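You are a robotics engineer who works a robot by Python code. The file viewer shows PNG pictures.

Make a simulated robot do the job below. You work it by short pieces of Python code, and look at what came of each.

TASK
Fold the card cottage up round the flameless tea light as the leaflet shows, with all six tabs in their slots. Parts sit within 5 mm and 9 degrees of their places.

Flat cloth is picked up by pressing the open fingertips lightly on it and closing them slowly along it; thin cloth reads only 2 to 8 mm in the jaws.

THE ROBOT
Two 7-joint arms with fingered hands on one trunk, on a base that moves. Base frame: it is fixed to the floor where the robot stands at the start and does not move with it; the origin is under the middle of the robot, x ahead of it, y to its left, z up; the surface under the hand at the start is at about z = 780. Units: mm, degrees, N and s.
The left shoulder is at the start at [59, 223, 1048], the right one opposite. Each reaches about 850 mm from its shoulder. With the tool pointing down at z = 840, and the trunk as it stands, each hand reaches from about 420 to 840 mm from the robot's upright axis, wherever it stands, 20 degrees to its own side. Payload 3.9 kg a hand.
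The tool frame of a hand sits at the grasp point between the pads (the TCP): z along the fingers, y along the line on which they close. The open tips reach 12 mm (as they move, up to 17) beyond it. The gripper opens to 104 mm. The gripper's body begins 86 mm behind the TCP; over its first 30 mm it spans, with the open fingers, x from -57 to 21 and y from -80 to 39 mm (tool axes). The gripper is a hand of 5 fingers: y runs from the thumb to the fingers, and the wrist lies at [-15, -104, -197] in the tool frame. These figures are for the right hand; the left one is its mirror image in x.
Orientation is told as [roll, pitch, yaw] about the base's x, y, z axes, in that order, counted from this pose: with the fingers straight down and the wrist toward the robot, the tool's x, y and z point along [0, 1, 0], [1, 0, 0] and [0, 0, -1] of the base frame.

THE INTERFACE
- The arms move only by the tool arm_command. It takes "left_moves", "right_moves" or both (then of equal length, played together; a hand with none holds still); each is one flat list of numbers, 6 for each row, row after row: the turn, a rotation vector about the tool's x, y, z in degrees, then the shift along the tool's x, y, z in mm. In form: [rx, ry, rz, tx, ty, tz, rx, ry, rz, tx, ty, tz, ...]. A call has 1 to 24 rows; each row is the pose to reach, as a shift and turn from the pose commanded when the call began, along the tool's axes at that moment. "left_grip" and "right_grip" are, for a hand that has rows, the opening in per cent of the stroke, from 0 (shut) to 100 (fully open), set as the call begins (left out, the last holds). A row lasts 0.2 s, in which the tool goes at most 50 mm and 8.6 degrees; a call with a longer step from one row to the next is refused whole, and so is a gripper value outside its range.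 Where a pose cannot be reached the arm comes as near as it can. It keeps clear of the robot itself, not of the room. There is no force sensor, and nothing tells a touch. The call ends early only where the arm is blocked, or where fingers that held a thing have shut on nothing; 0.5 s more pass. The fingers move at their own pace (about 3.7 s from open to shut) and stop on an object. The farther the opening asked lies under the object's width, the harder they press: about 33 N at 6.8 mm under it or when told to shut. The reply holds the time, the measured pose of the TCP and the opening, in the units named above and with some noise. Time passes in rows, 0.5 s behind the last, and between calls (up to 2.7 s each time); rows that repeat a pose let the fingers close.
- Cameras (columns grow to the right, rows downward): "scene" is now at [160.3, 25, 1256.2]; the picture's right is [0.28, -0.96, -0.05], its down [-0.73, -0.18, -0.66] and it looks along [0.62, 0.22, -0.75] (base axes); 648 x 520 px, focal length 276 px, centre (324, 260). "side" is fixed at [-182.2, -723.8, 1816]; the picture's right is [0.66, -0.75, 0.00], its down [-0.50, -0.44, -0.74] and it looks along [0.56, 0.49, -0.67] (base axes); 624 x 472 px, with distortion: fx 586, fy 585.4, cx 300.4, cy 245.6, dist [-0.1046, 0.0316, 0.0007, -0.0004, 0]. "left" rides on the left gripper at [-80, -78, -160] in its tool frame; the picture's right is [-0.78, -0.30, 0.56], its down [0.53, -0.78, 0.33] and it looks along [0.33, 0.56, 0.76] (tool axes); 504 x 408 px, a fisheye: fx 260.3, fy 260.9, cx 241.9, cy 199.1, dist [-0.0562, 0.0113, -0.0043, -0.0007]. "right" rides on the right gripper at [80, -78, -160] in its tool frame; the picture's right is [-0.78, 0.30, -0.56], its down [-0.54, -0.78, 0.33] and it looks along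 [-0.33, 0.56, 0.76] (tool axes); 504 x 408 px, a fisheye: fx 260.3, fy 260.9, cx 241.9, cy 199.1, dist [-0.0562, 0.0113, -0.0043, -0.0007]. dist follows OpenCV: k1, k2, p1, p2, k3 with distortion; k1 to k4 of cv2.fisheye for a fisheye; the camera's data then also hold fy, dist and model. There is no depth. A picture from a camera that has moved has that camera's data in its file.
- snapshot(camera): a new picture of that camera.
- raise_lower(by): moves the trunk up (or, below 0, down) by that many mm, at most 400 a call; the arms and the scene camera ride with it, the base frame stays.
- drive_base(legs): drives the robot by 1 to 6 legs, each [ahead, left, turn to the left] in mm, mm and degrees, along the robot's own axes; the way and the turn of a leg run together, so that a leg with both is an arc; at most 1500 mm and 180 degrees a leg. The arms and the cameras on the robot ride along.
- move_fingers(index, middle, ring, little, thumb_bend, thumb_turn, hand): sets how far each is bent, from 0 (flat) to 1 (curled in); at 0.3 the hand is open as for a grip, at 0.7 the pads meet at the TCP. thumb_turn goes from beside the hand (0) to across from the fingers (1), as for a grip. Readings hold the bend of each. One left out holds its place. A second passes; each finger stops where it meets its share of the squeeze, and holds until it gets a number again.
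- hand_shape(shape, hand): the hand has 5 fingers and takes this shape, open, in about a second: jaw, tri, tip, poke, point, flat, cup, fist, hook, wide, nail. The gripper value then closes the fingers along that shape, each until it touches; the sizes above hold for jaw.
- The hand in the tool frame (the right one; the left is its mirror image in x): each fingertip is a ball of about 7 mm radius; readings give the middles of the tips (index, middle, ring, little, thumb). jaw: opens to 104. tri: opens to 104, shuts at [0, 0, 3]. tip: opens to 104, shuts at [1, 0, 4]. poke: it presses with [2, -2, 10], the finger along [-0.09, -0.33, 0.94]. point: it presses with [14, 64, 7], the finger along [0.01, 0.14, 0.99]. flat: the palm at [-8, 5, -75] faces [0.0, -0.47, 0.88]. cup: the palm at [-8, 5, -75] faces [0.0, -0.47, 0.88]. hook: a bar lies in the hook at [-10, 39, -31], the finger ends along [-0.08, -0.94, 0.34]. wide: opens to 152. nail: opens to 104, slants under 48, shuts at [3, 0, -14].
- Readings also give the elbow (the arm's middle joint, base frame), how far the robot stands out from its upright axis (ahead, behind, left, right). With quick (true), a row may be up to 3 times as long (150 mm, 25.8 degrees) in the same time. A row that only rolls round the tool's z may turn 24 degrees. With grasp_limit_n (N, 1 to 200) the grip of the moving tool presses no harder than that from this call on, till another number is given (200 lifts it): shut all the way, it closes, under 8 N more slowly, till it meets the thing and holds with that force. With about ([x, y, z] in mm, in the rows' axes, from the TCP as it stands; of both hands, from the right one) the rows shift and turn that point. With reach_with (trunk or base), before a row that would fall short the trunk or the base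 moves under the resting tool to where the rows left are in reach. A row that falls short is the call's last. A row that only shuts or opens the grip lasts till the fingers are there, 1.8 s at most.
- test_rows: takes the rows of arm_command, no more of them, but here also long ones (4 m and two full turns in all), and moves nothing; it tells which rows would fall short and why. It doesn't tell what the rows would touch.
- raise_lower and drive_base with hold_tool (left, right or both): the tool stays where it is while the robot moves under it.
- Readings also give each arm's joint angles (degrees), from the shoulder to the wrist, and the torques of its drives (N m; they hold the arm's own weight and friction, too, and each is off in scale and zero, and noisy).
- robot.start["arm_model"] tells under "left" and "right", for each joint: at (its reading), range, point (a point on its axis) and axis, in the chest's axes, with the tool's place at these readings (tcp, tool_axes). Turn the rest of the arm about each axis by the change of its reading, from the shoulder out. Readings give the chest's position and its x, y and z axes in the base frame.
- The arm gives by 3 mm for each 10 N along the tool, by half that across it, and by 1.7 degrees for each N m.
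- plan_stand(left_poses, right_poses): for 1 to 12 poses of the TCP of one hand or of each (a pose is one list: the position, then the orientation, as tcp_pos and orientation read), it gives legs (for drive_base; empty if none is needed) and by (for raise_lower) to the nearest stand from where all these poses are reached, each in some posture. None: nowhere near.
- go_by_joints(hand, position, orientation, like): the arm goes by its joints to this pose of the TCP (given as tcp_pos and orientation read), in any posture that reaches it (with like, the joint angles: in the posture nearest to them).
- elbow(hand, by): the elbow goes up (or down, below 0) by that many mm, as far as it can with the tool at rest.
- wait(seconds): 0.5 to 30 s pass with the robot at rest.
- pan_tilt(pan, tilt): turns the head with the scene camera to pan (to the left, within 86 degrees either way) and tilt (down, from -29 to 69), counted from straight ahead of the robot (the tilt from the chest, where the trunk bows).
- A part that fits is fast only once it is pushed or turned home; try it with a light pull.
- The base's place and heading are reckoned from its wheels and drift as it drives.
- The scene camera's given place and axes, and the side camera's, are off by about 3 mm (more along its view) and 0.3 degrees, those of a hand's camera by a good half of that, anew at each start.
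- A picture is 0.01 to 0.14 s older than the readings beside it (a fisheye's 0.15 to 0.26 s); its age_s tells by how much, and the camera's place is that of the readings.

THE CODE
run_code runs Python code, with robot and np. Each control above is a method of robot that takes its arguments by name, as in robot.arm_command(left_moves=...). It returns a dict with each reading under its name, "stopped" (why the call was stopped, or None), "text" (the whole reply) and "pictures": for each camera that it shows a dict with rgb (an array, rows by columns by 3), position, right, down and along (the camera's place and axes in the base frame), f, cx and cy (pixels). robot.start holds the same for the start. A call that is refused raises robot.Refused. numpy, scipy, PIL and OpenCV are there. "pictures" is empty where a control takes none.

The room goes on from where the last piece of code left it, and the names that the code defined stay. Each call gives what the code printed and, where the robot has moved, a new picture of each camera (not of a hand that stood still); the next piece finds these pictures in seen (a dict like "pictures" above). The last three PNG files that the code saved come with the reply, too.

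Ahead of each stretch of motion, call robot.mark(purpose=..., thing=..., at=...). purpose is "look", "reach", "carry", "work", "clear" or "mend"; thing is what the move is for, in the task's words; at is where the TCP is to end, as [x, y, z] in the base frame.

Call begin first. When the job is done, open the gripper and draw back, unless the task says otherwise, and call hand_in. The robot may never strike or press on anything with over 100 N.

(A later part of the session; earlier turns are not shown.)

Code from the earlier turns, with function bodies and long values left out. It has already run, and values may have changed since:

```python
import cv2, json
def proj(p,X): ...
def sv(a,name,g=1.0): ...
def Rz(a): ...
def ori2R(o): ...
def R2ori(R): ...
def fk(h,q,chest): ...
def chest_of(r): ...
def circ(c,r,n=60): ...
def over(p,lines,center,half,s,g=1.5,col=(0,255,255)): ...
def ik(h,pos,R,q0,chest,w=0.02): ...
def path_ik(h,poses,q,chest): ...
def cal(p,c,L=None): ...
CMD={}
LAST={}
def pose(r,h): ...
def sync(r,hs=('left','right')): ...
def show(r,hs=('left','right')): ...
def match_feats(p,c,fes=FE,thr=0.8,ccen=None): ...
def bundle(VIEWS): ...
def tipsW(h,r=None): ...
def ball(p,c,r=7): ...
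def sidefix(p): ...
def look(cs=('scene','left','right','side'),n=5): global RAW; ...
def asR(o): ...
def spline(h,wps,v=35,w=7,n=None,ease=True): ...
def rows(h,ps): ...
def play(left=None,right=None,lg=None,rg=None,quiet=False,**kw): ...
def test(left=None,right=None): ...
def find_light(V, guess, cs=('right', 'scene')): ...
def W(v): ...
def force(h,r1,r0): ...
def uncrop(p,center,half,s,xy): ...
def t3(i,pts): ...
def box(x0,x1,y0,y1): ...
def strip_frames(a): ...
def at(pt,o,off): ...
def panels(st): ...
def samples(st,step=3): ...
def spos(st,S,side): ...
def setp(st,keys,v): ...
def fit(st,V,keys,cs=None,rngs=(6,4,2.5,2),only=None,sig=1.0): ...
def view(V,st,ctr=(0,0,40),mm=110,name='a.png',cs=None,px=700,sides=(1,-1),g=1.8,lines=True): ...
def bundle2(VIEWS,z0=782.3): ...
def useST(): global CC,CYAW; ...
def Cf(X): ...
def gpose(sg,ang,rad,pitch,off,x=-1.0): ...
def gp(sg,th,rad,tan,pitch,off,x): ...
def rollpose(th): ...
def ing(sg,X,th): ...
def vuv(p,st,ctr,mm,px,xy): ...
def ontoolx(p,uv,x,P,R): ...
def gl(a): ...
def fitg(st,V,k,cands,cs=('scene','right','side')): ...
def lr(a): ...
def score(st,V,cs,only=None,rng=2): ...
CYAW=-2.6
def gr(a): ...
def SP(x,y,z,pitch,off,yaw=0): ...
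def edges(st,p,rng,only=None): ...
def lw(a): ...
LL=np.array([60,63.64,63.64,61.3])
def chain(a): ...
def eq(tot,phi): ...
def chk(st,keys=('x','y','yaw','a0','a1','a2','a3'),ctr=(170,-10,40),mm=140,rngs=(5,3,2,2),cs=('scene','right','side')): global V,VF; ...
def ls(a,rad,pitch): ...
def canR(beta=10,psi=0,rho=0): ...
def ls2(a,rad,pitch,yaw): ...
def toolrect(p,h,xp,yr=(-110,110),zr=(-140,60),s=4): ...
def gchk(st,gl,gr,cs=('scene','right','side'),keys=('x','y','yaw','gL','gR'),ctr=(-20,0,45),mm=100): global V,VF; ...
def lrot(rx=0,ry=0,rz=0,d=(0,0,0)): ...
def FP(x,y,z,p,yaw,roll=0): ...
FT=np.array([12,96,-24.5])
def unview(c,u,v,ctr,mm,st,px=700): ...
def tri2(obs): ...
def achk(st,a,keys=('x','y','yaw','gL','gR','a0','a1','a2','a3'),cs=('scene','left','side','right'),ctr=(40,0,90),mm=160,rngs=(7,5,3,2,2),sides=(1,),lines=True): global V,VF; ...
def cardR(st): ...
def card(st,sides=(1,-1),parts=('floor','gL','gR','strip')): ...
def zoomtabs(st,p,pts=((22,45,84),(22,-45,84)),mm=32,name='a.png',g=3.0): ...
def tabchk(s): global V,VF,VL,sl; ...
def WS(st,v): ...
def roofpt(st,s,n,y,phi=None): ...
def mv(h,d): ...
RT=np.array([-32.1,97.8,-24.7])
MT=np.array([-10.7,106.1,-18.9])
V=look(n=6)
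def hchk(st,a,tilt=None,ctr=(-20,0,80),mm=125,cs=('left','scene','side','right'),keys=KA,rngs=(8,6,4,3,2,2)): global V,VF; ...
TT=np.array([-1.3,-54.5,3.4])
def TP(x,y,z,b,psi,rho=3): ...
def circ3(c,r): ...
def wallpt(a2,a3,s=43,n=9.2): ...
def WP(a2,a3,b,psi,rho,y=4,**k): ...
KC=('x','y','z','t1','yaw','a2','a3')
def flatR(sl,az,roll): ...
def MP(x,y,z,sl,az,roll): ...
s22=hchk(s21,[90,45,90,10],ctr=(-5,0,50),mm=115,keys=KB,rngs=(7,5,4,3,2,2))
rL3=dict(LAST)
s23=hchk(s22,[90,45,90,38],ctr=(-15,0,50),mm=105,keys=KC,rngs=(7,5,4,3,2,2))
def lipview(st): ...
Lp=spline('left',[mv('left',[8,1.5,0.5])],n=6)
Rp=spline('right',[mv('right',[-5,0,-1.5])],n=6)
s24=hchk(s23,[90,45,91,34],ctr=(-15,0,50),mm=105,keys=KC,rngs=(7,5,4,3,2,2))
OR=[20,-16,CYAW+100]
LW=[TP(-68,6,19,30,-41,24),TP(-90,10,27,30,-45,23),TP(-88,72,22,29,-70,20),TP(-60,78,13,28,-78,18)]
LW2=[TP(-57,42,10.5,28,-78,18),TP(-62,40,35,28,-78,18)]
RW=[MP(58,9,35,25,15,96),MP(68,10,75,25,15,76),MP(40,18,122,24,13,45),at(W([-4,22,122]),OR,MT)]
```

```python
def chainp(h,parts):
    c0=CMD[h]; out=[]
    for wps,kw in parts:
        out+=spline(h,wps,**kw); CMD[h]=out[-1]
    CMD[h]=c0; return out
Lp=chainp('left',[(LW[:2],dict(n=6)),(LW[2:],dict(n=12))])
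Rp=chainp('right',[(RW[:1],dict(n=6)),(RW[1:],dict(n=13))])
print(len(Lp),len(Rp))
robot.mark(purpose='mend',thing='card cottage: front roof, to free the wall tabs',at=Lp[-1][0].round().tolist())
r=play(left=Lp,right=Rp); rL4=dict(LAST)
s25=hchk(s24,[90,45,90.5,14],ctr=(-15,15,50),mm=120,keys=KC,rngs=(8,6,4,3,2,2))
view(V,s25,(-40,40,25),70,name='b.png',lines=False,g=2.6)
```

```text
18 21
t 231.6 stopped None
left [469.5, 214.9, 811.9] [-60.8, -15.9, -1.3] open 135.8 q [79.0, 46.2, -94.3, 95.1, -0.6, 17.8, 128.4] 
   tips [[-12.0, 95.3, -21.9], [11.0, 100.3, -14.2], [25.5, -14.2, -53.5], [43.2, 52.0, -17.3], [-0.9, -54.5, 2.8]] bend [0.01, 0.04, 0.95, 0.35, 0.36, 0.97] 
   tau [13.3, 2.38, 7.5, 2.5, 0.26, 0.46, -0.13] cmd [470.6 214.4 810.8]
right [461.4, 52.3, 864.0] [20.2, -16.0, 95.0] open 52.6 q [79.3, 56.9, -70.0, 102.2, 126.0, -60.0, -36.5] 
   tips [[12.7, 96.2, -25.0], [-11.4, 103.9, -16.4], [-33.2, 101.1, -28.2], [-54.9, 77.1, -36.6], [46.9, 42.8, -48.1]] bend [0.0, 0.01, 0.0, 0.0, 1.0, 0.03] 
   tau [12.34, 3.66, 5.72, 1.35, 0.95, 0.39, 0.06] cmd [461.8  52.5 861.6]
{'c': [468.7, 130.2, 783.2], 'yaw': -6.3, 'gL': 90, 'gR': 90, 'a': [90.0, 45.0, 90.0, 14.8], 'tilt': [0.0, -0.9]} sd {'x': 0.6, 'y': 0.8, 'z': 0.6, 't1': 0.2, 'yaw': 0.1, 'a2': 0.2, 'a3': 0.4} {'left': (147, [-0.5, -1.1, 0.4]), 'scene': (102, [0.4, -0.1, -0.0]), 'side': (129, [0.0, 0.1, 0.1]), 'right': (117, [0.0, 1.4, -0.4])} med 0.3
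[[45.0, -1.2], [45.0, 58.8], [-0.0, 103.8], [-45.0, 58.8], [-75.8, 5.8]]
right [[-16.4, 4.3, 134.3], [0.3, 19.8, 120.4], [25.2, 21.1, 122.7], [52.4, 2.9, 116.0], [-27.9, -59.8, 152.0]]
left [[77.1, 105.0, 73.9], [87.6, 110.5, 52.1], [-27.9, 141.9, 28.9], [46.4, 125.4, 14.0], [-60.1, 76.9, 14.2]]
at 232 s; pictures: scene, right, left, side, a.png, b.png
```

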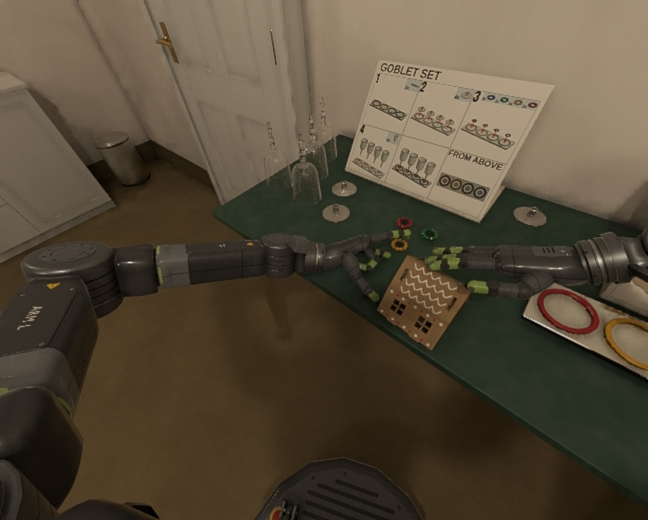

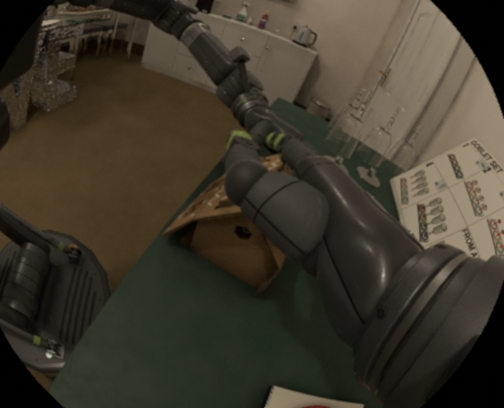

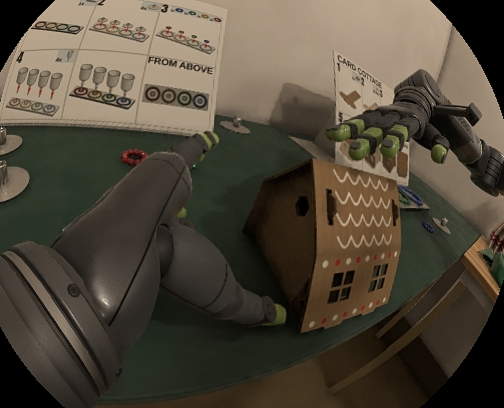

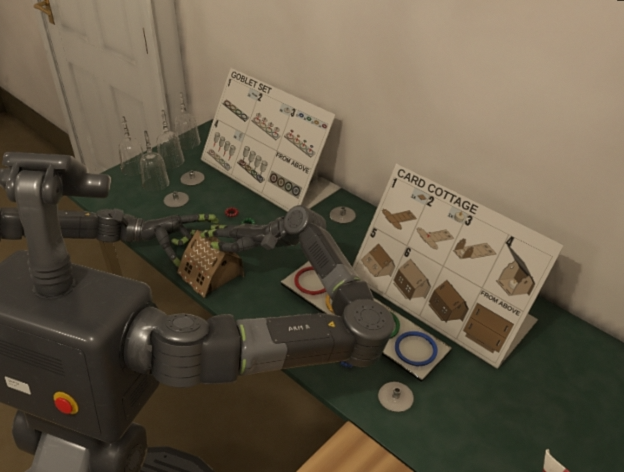

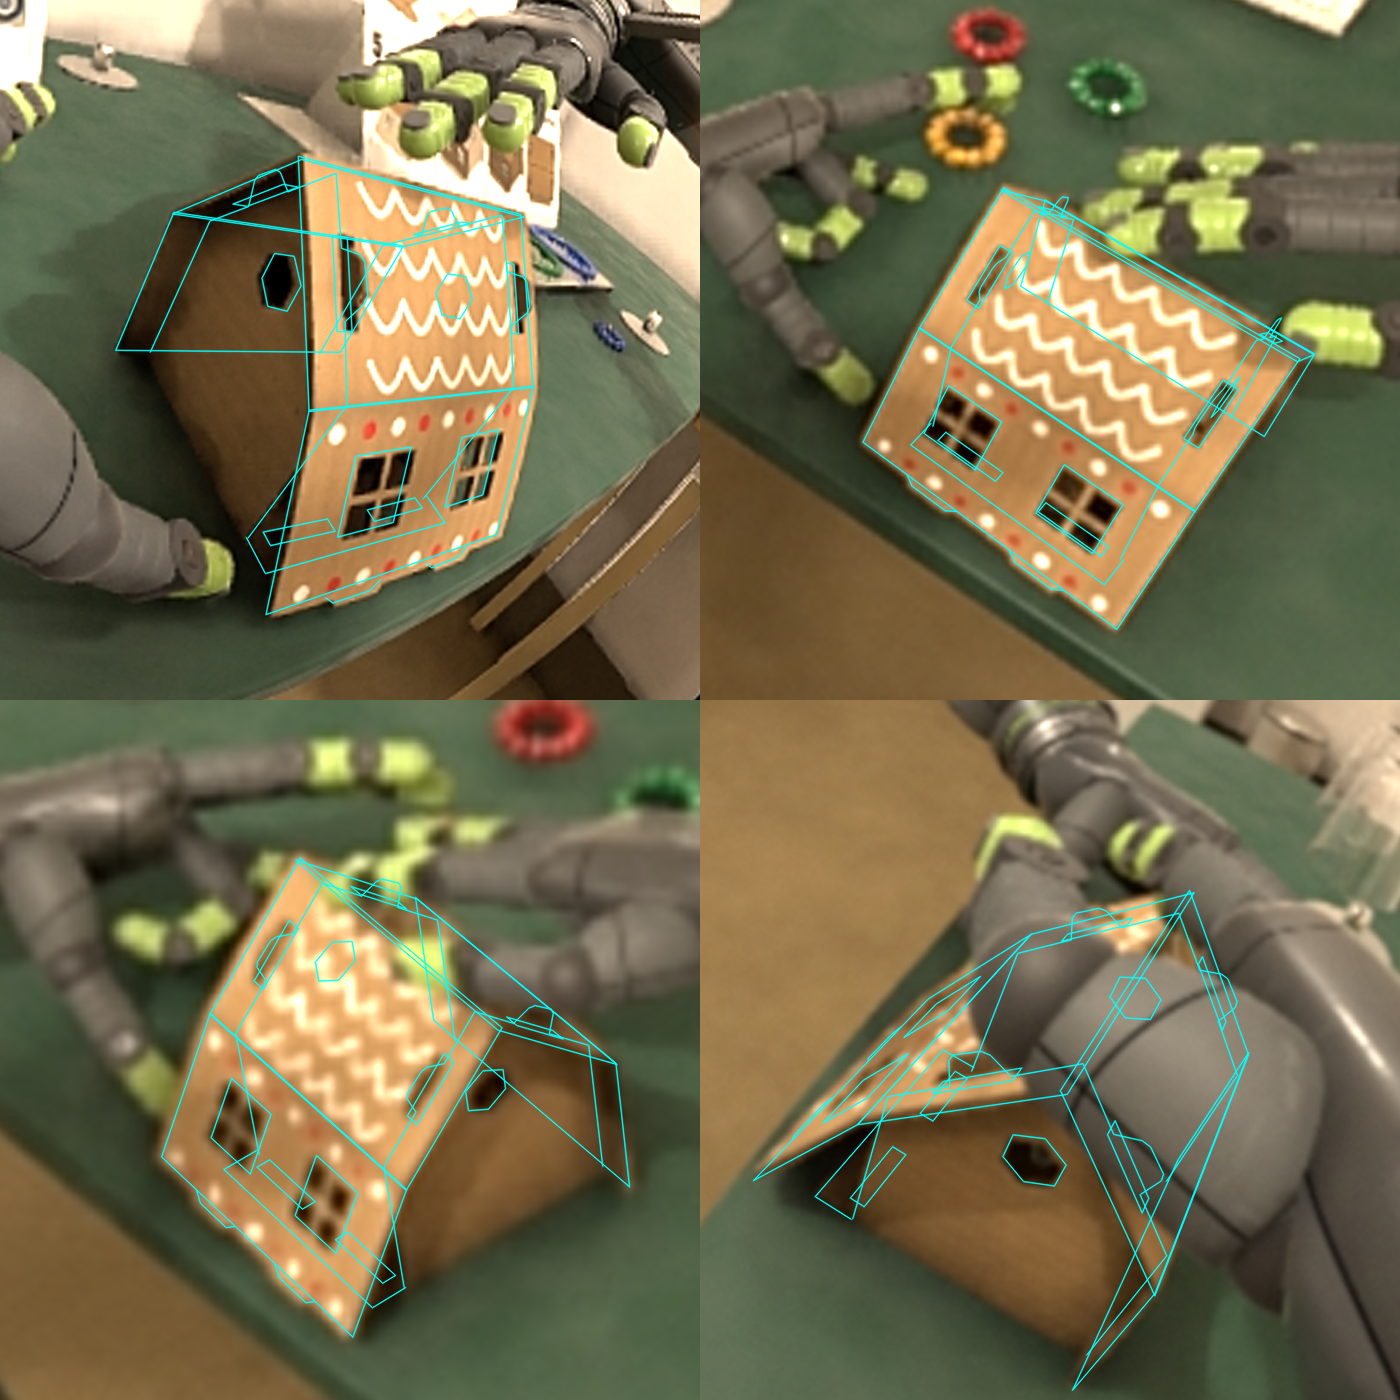

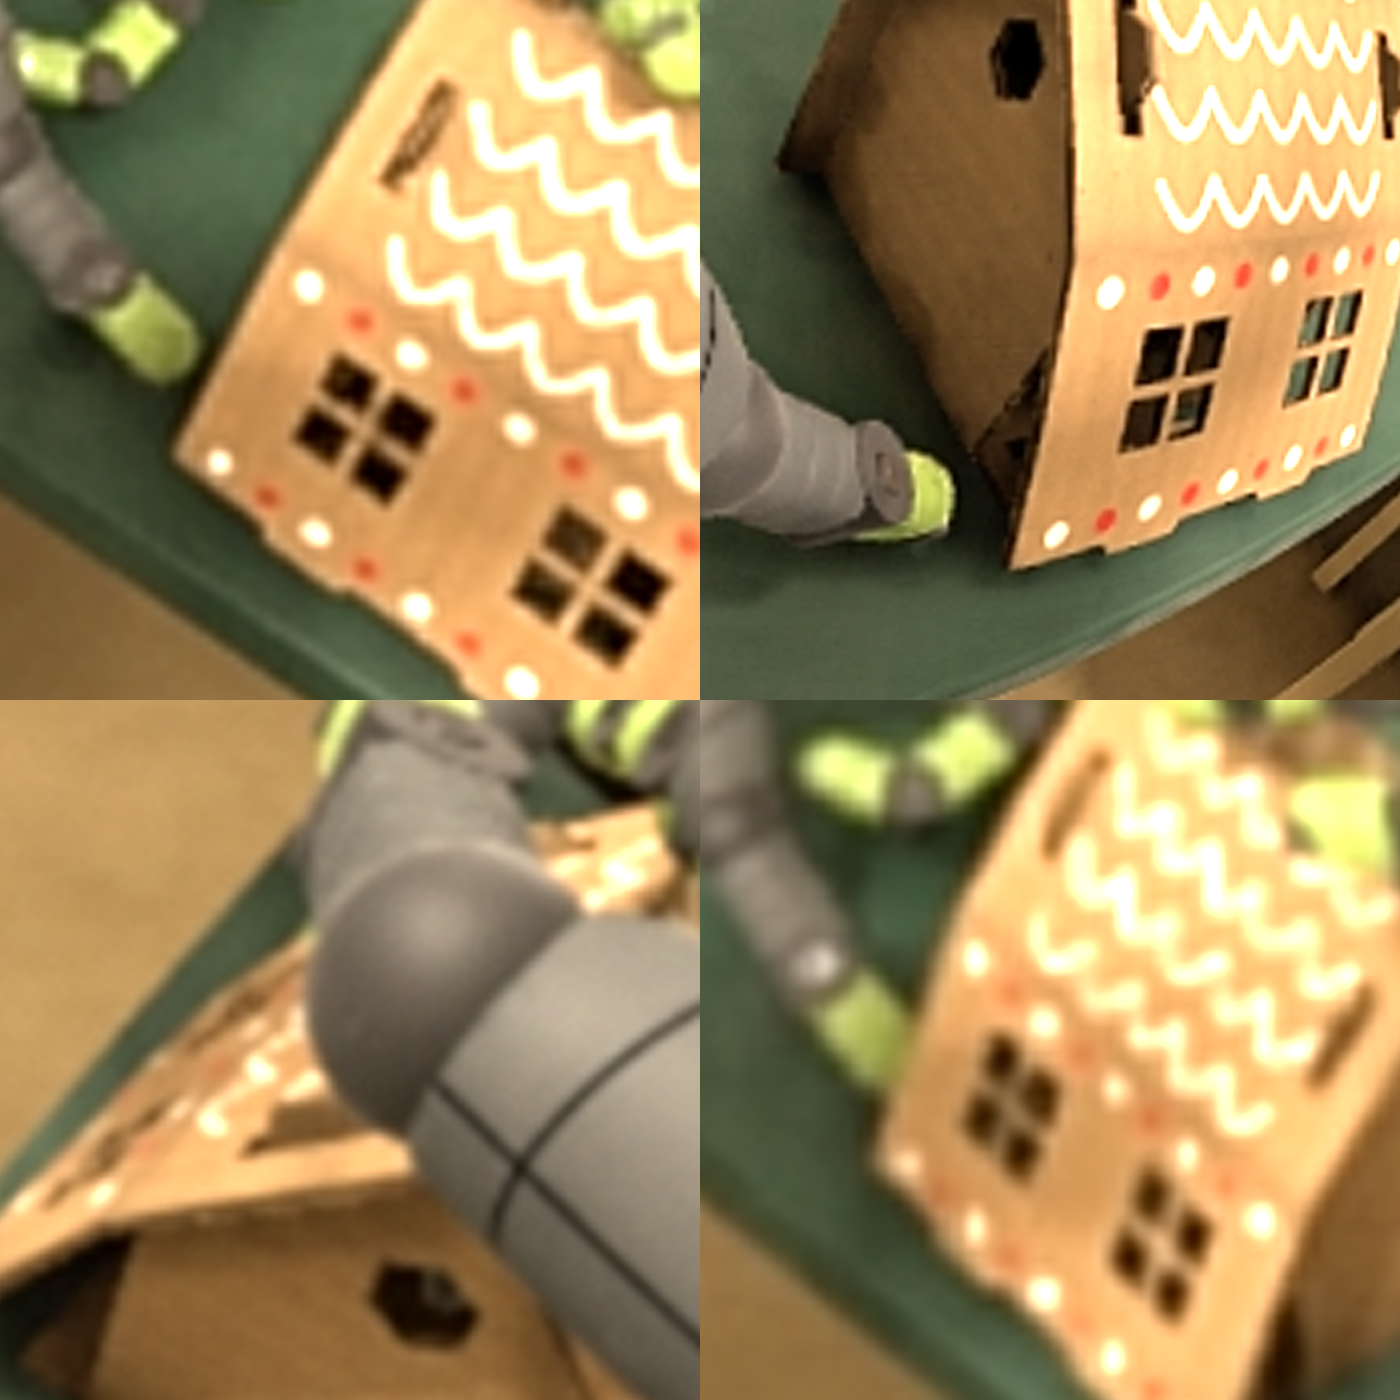

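```python
s25['tilt']=[0,0]; s25['c']=np.array([468.3,130.2,782.4]); ST=s25; useST()
import inspect
print(ST)
```

```text
{'c': array([468.3, 130.2, 782.4]), 'yaw': np.float64(-6.302333284056097), 'gL': 90, 'gR': 90, 'a': [90, 45, np.float64(90.03912021104836), np.float64(14.756025458203444)], 'tilt': [0, 0]}
at 232 s; pictures: none, as the robot has not moved
```

```python
s26=hchk(s25,[90,45,90,14.8],keys=KC,ctr=(-20,0,60),mm=140)
print(s26); print(LL); show(LAST)
lipview(s26)
print(TT,FT,MT,RT)
```

```text
{'c': [468.8, 130.1, 783.2], 'yaw': -6.3, 'gL': 90, 'gR': 90, 'a': [90.0, 45.0, 89.9, 14.9], 'tilt': [0.0, -1.0]} sd {'x': 0.6, 'y': 0.8, 'z': 0.7, 't1': 0.2, 'yaw': 0.1, 'a2': 0.2, 'a3': 0.4} {'left': (152, [-0.5, -1.1, 0.5]), 'scene': (102, [0.4, -0.1, -0.0]), 'side': (130, [0.0, 0.1, 0.1]), 'right': (118, [0.0, 1.6, -0.6])} med 0.28
[[45.0, -1.2], [45.0, 58.8], [-0.0, 103.8], [-45.1, 58.9], [-75.9, 5.9]]
right [[-16.3, 4.4, 134.4], [0.4, 19.9, 120.5], [25.2, 21.1, 122.7], [52.4, 3.0, 115.9], [-27.8, -59.7, 152.1]]
left [[77.0, 105.1, 73.8], [87.5, 110.6, 52.0], [-28.0, 142.0, 29.0], [46.2, 125.5, 14.0], [-60.2, 76.9, 14.3]]
{'c': array([468.84001377, 130.07301917, 783.20355419]), 'yaw': np.float64(-6.3136620995465975), 'gL': 90, 'gR': 90, 'a': [90, 45, np.float64(89.88700090414105), np.float64(14.936979636314007)], 'tilt': [0, np.float64(-1.0239050940357155)]}
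[60.   63.64 63.64 61.3 ]
t 231.6 stopped None
left [469.5, 214.9, 811.9] [-60.8, -15.9, -1.3] open 135.8 q [79.0, 46.2, -94.3, 95.1, -0.6, 17.8, 128.4] 
   tips [[-12.0, 95.3, -21.9], [11.0, 100.3, -14.2], [25.5, -14.2, -53.5], [43.2, 52.0, -17.3], [-0.9, -54.5, 2.8]] bend [0.01, 0.04, 0.95, 0.35, 0.36, 0.97] 
   tau [13.3, 2.38, 7.5, 2.5, 0.26, 0.46, -0.13] cmd [470.6 214.4 810.8]
right [461.4, 52.3, 864.0] [20.2, -16.0, 95.0] open 52.6 q [79.3, 56.9, -70.0, 102.2, 126.0, -60.0, -36.5] 
   tips [[12.7, 96.2, -25.0], [-11.4, 103.9, -16.4], [-33.2, 101.1, -28.2], [-54.9, 77.1, -36.6], [46.9, 42.8, -48.1]] bend [0.0, 0.01, 0.0, 0.0, 1.0, 0.03] 
   tau [12.34, 3.66, 5.72, 1.35, 0.95, 0.39, 0.06] cmd [461.8  52.5 861.6]
[ -1.3 -54.5   3.4] [ 12.   96.  -24.5] [-10.7 106.1 -18.9] [-32.1  97.8 -24.7]
at 232 s; pictures: a.png, b.png
```

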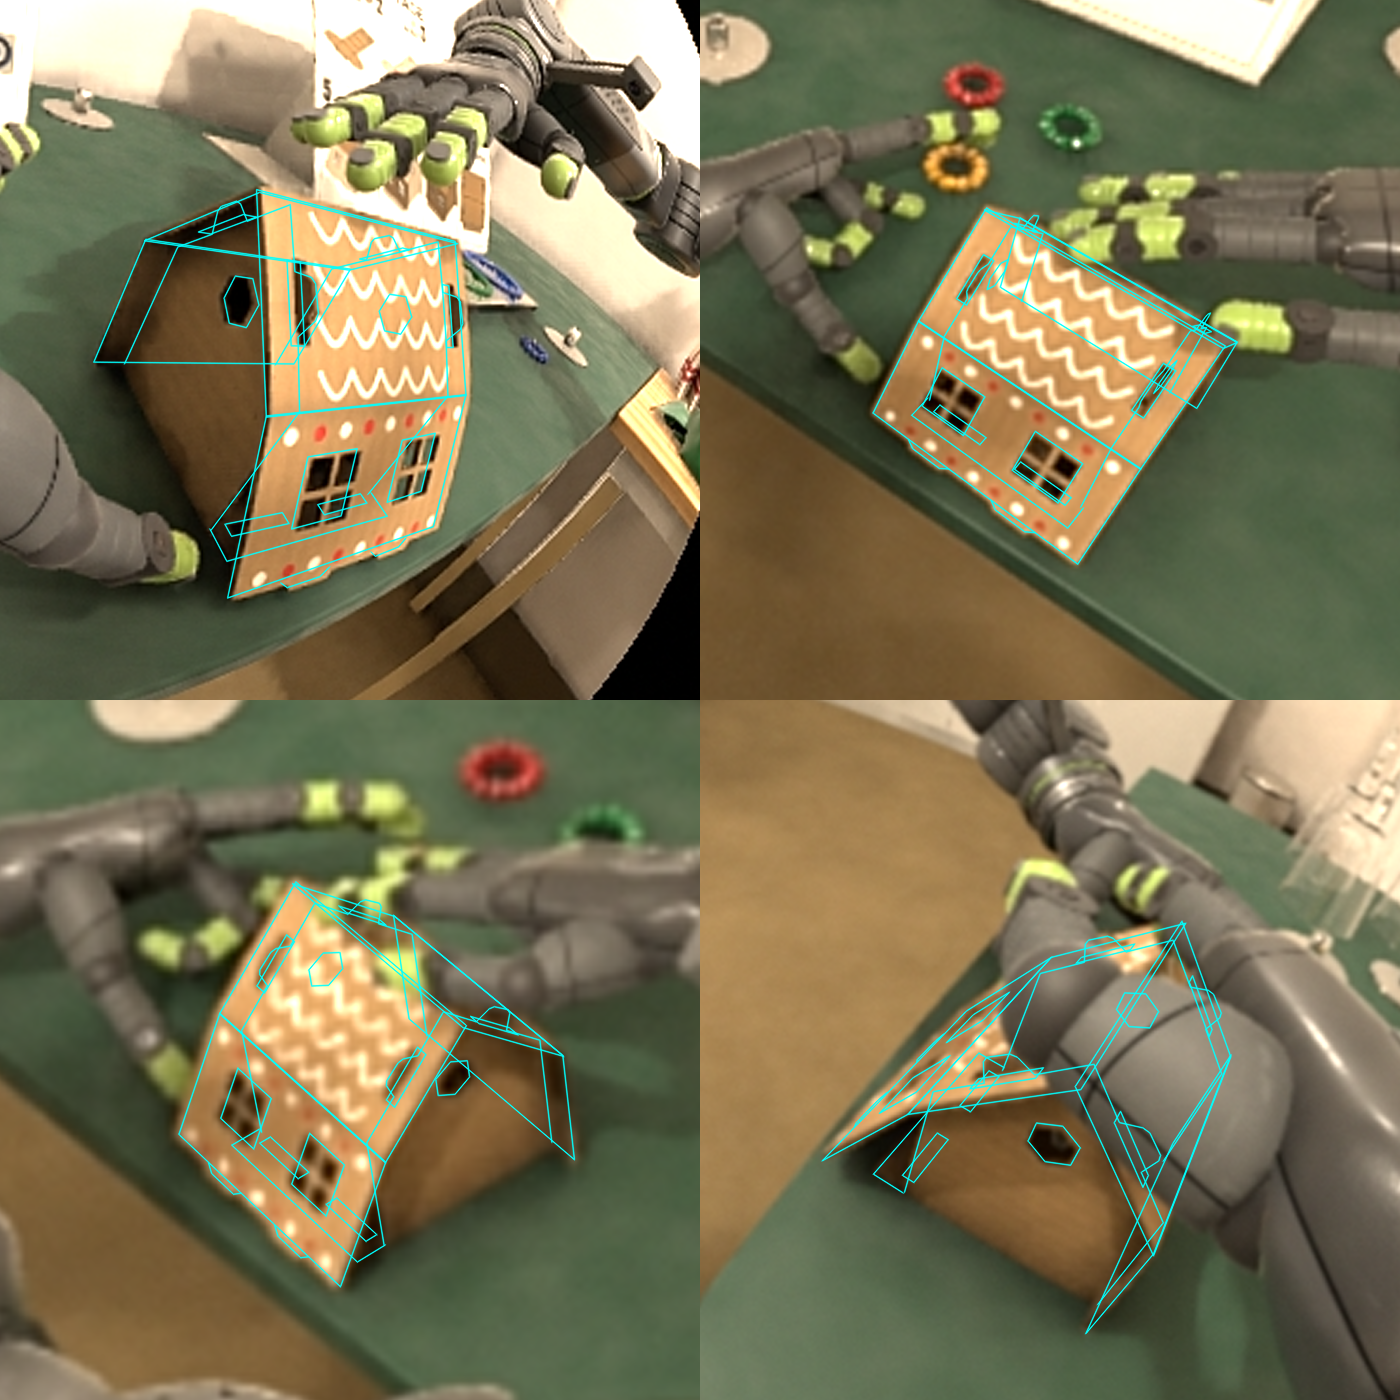

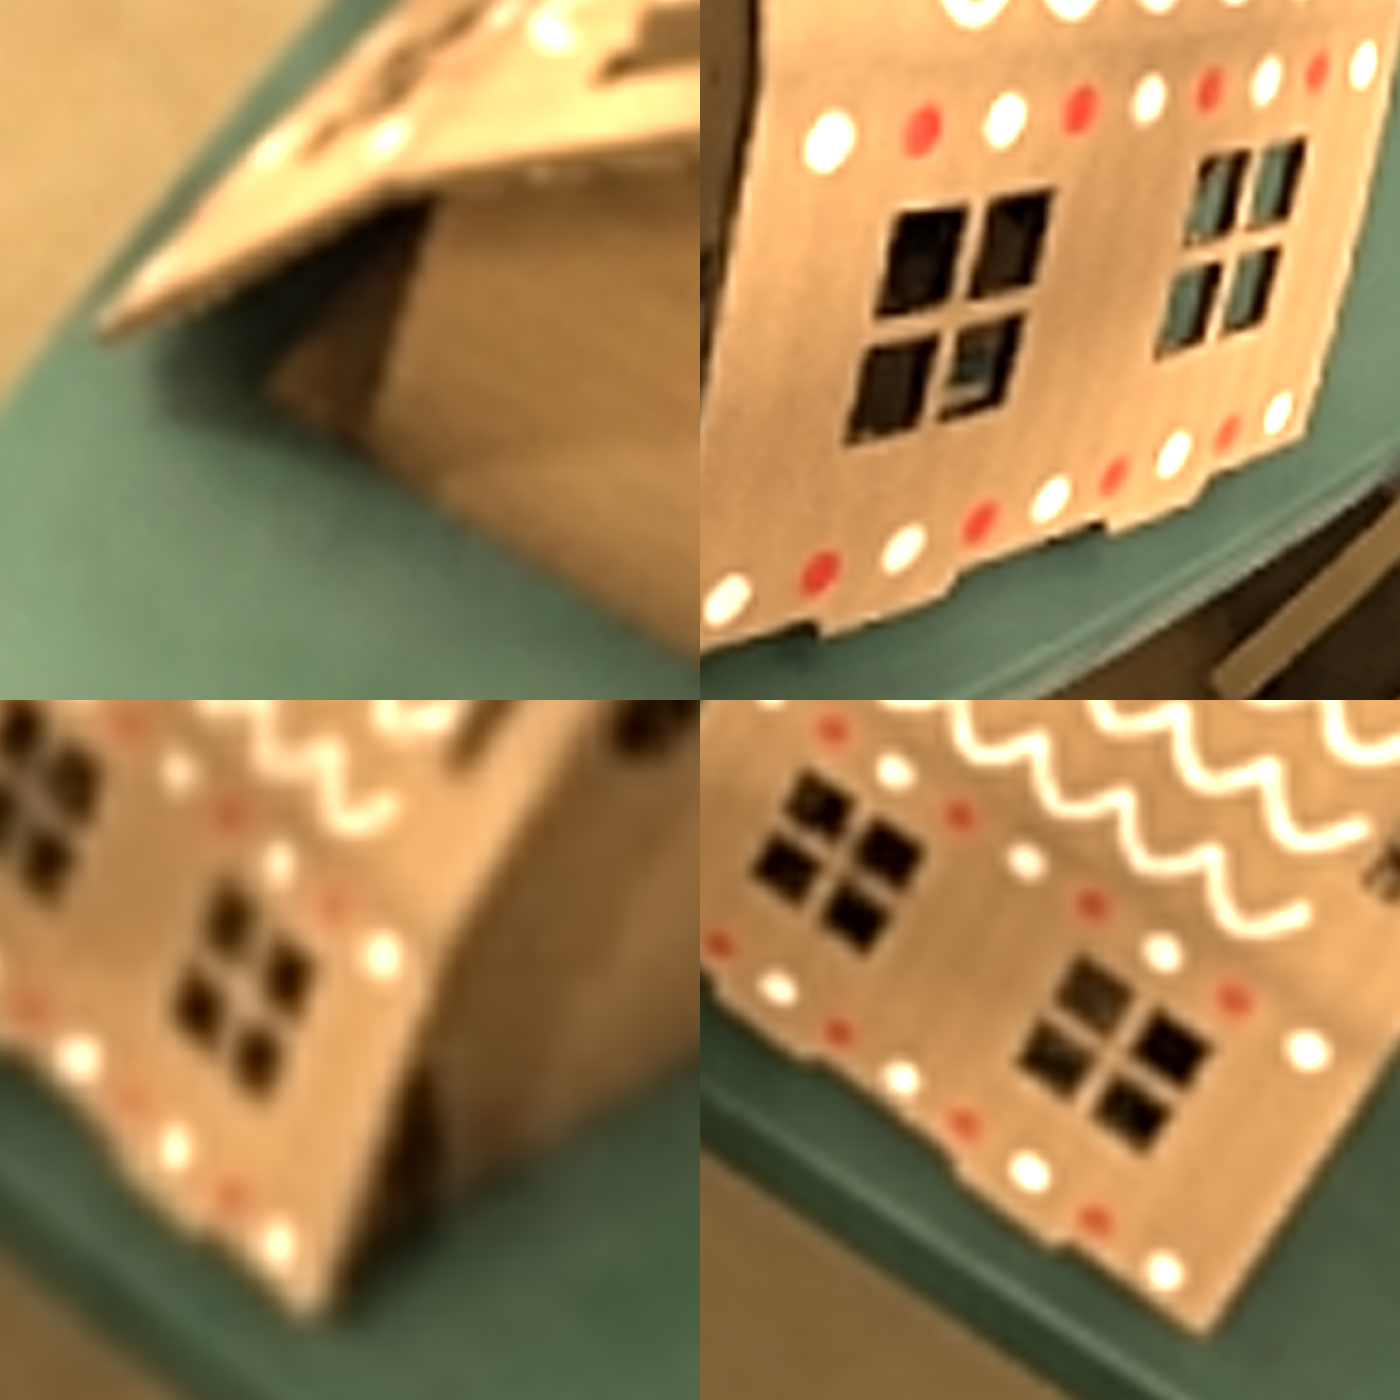

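```python
OR=[20,-16,95]
R_=spline('right',[at(W([-6,22,112]),OR,MT),at(W([-10.5,22,91]),OR,MT)],n=8)
L_=spline('left',[TP(-58.5,60,11.5,28,-78,18),TP(-57,42,10.5,28,-78,18)],n=8)
robot.mark(purpose='mend',thing='card cottage (front roof and wall)',at=L_[-1][0].round(0).tolist())
r=play(left=L_,right=R_)
print(force('right',LAST,rL4),force('left',LAST,rL4))
s27=hchk(s26,[90,45,90,14.8],keys=KC,ctr=(-20,0,60),mm=140)
```

```text
t 233.7 stopped None
left [468.4, 177.5, 808.5] [-61.0, -16.0, -3.0] open 135.5 q [78.2, 42.9, -94.6, 96.6, -0.6, 14.2, 127.8] 
   tips [[-12.0, 95.3, -21.9], [11.0, 100.3, -14.2], [25.5, -14.2, -53.5], [43.2, 52.0, -17.3], [-0.3, -53.5, 2.9]] bend [0.01, 0.04, 0.95, 0.35, 0.36, 0.98] 
   tau [13.36, 1.8, 7.59, 3.17, 0.21, 0.64, -0.09] cmd [468.7 179.1 808.3]
right [453.5, 55.1, 833.0] [19.8, -17.2, 95.1] open 52.6 q [75.8, 57.2, -71.7, 103.2, 125.6, -55.9, -40.3] 
   tips [[12.7, 96.2, -25.0], [-10.7, 112.9, -29.1], [-34.0, 103.4, -30.3], [-54.4, 75.9, -36.1], [46.9, 42.8, -48.1]] bend [0.0, 0.0, 0.0, 0.0, 1.0, 0.04] 
   tau [10.44, 3.61, 2.68, 1.81, -0.01, 0.07, 0.25] cmd [452.4  54.1 830.6]
[-0.8  1.2 -6.8] [-0.2 -1.1  0.3]
{'c': [469.0, 134.0, 784.5], 'yaw': -2.6, 'gL': 90, 'gR': 90, 'a': [90.0, 45.0, 91.2, 10.1], 'tilt': [0.0, 0.2]} sd {'x': 0.7, 'y': 0.7, 'z': 0.6, 't1': 0.3, 'yaw': 0.1, 'a2': 0.3, 'a3': 0.5} {'left': (149, [-0.7, -0.7, 0.0]), 'scene': (83, [0.8, -0.1, -0.0]), 'side': (87, [0.1, 0.1, 0.1]), 'right': (43, [-0.1, 0.8, -0.1])} med 0.25
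[[45.0, -1.2], [45.0, 58.8], [-0.0, 103.8], [-44.0, 57.8], [-78.0, 6.8]]
right [[-26.9, 2.9, 103.4], [-6.0, 23.1, 104.5], [17.1, 19.0, 95.3], [41.6, -3.7, 85.9], [-42.9, -60.7, 119.4]]
left [[83.1, 56.2, 70.8], [94.5, 60.5, 49.3], [-16.9, 102.7, 23.5], [55.7, 79.1, 10.2], [-53.7, 41.1, 8.0]]
at 234 s; pictures: scene, right, left, side, a.png
```

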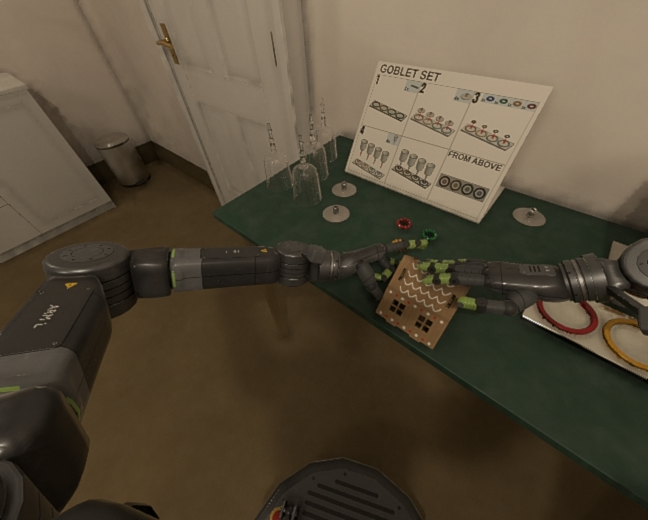

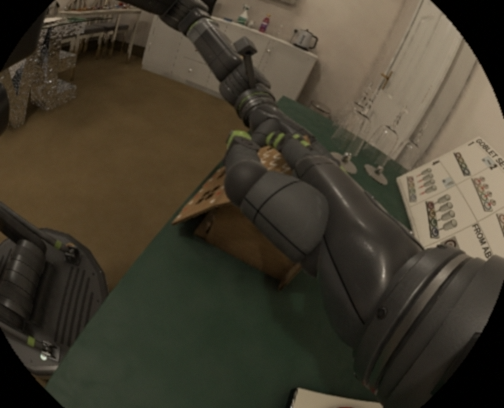

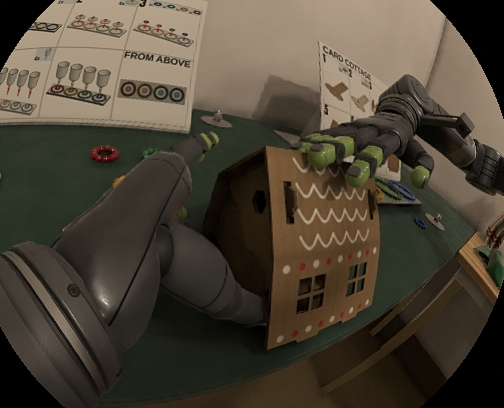

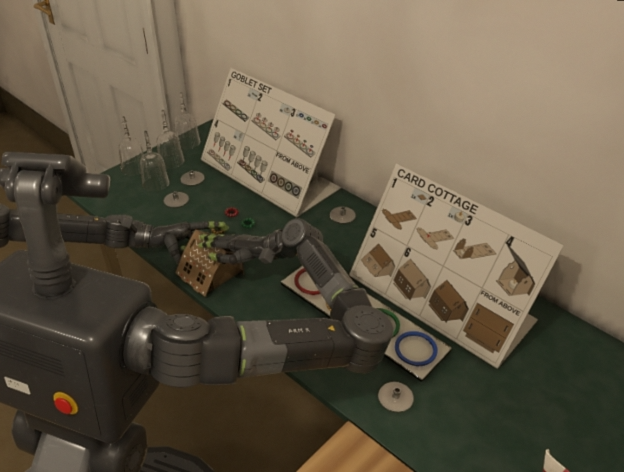

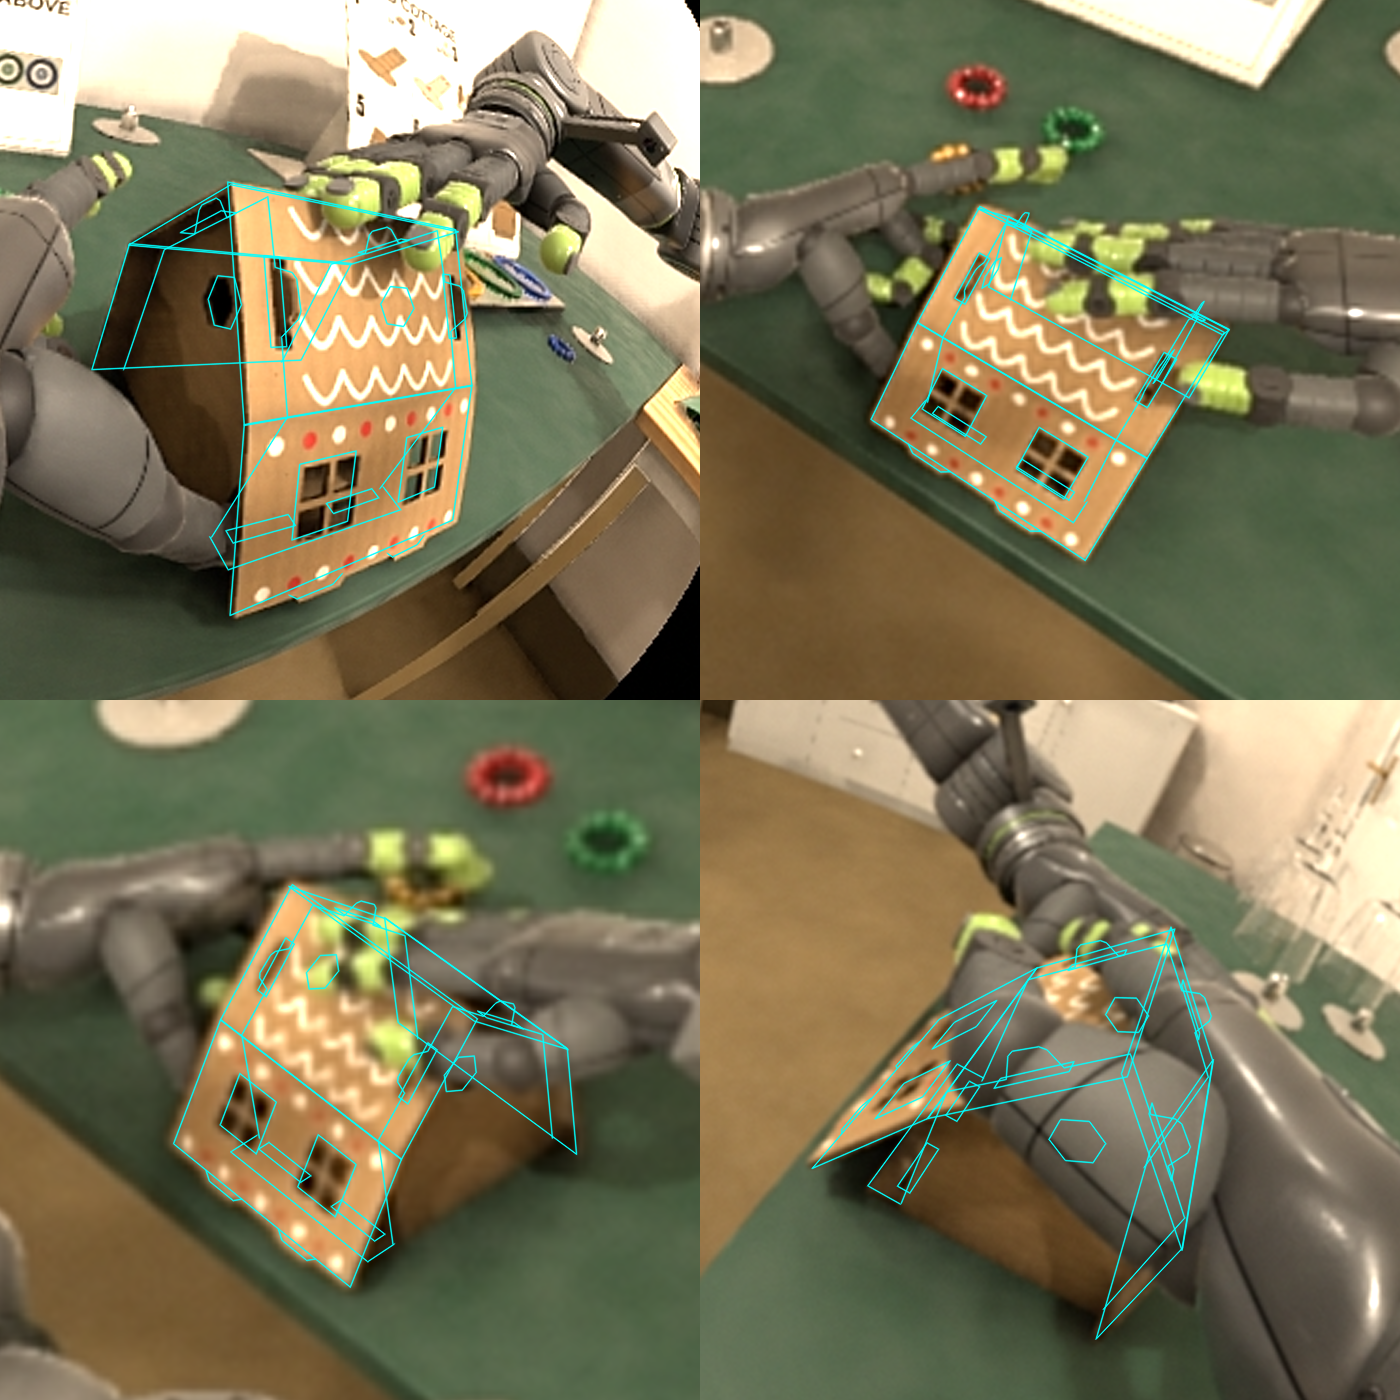

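```python
s27['tilt']=[0,0]; s27['c']=np.array([468.8,133.0,782.4]); ST=s27; useST()
print(Cf(CMD['left'][0]+CMD['left'][1]@TT), Cf(CMD['right'][0]+CMD['right'][1]@MT))
R_=spline('right',[mv('right',[0,0,-6])],n=3)
L_=spline('left',[TP(-60,39,14,28,-81,18),TP(-65,39,20,28,-80,18),TP(-63,39,27,28,-80,18)],n=7)
robot.mark(purpose='mend',thing='front roof and front wall',at=L_[-1][0].round(0).tolist())
r=play(left=L_,right=R_)
print(force('right',LAST,rL4),force('left',LAST,rL4))
s28=hchk(s27,[90,45,90,-12],keys=KC,ctr=(-20,0,60),mm=140)
```

```text
[-54.55880013  42.75106582  10.5       ] [-9.43799032 19.80847394 91.        ]
t 235.7 stopped None
left [460.0, 177.7, 823.0] [-61.0, -16.1, -1.6] open 135.6 q [79.3, 45.2, -94.5, 101.3, 0.0, 10.7, 128.2] 
   tips [[-12.0, 95.3, -21.9], [11.0, 100.3, -14.2], [25.5, -14.2, -53.5], [43.2, 52.0, -17.3], [2.6, -52.7, 3.0]] bend [0.01, 0.04, 0.95, 0.35, 0.36, 0.99] 
   tau [14.69, 0.52, 8.35, 3.43, 0.42, 0.93, 0.15] cmd [460.  177.3 824.8]
right [453.4, 54.9, 829.3] [19.3, -18.0, 95.2] open 52.1 q [74.7, 57.4, -71.3, 103.1, 125.9, -55.1, -41.8] 
   tips [[12.7, 96.2, -25.0], [-9.5, 114.4, -29.8], [-33.1, 103.8, -31.1], [-54.4, 75.9, -36.1], [44.1, 43.5, -49.2]] bend [0.0, 0.0, 0.0, 0.0, 0.99, 0.03] 
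   tau [8.44, 4.46, 1.08, 1.03, -0.87, -0.65, 0.26] cmd [452.4  54.1 824.6]
[ -0.8  -1.4 -11.3] [ 0.9 -2.8  2.5]
{'c': [469.3, 133.3, 784.4], 'yaw': -1.0, 'gL': 90, 'gR': 90, 'a': [90.0, 45.0, 87.0, -1.6], 'tilt': [0.0, -0.1]} sd {'x': 0.7, 'y': 0.8, 'z': 0.6, 't1': 0.2, 'yaw': 0.1, 'a2': 0.3, 'a3': 0.5} {'left': (148, [-0.1, -1.1, -0.4]), 'scene': (96, [0.9, -0.1, 0.0]), 'side': (105, [0.1, 0.1, 0.1]), 'right': (83, [-0.9, 1.3, 0.3])} med 0.3
[[45.0, -1.2], [45.0, 58.8], [-0.0, 103.8], [-47.3, 61.2], [-93.9, 21.4]]
right [[-27.0, 3.3, 101.1], [-6.6, 23.8, 104.0], [16.8, 18.3, 94.5], [41.2, -5.0, 83.6], [-42.0, -59.0, 116.4]]
left [[75.9, 56.7, 85.2], [87.3, 61.0, 63.7], [-24.1, 103.5, 38.2], [48.4, 79.7, 24.7], [-59.7, 43.4, 20.5]]
at 236 s; pictures: scene, right, left, side, a.png
```

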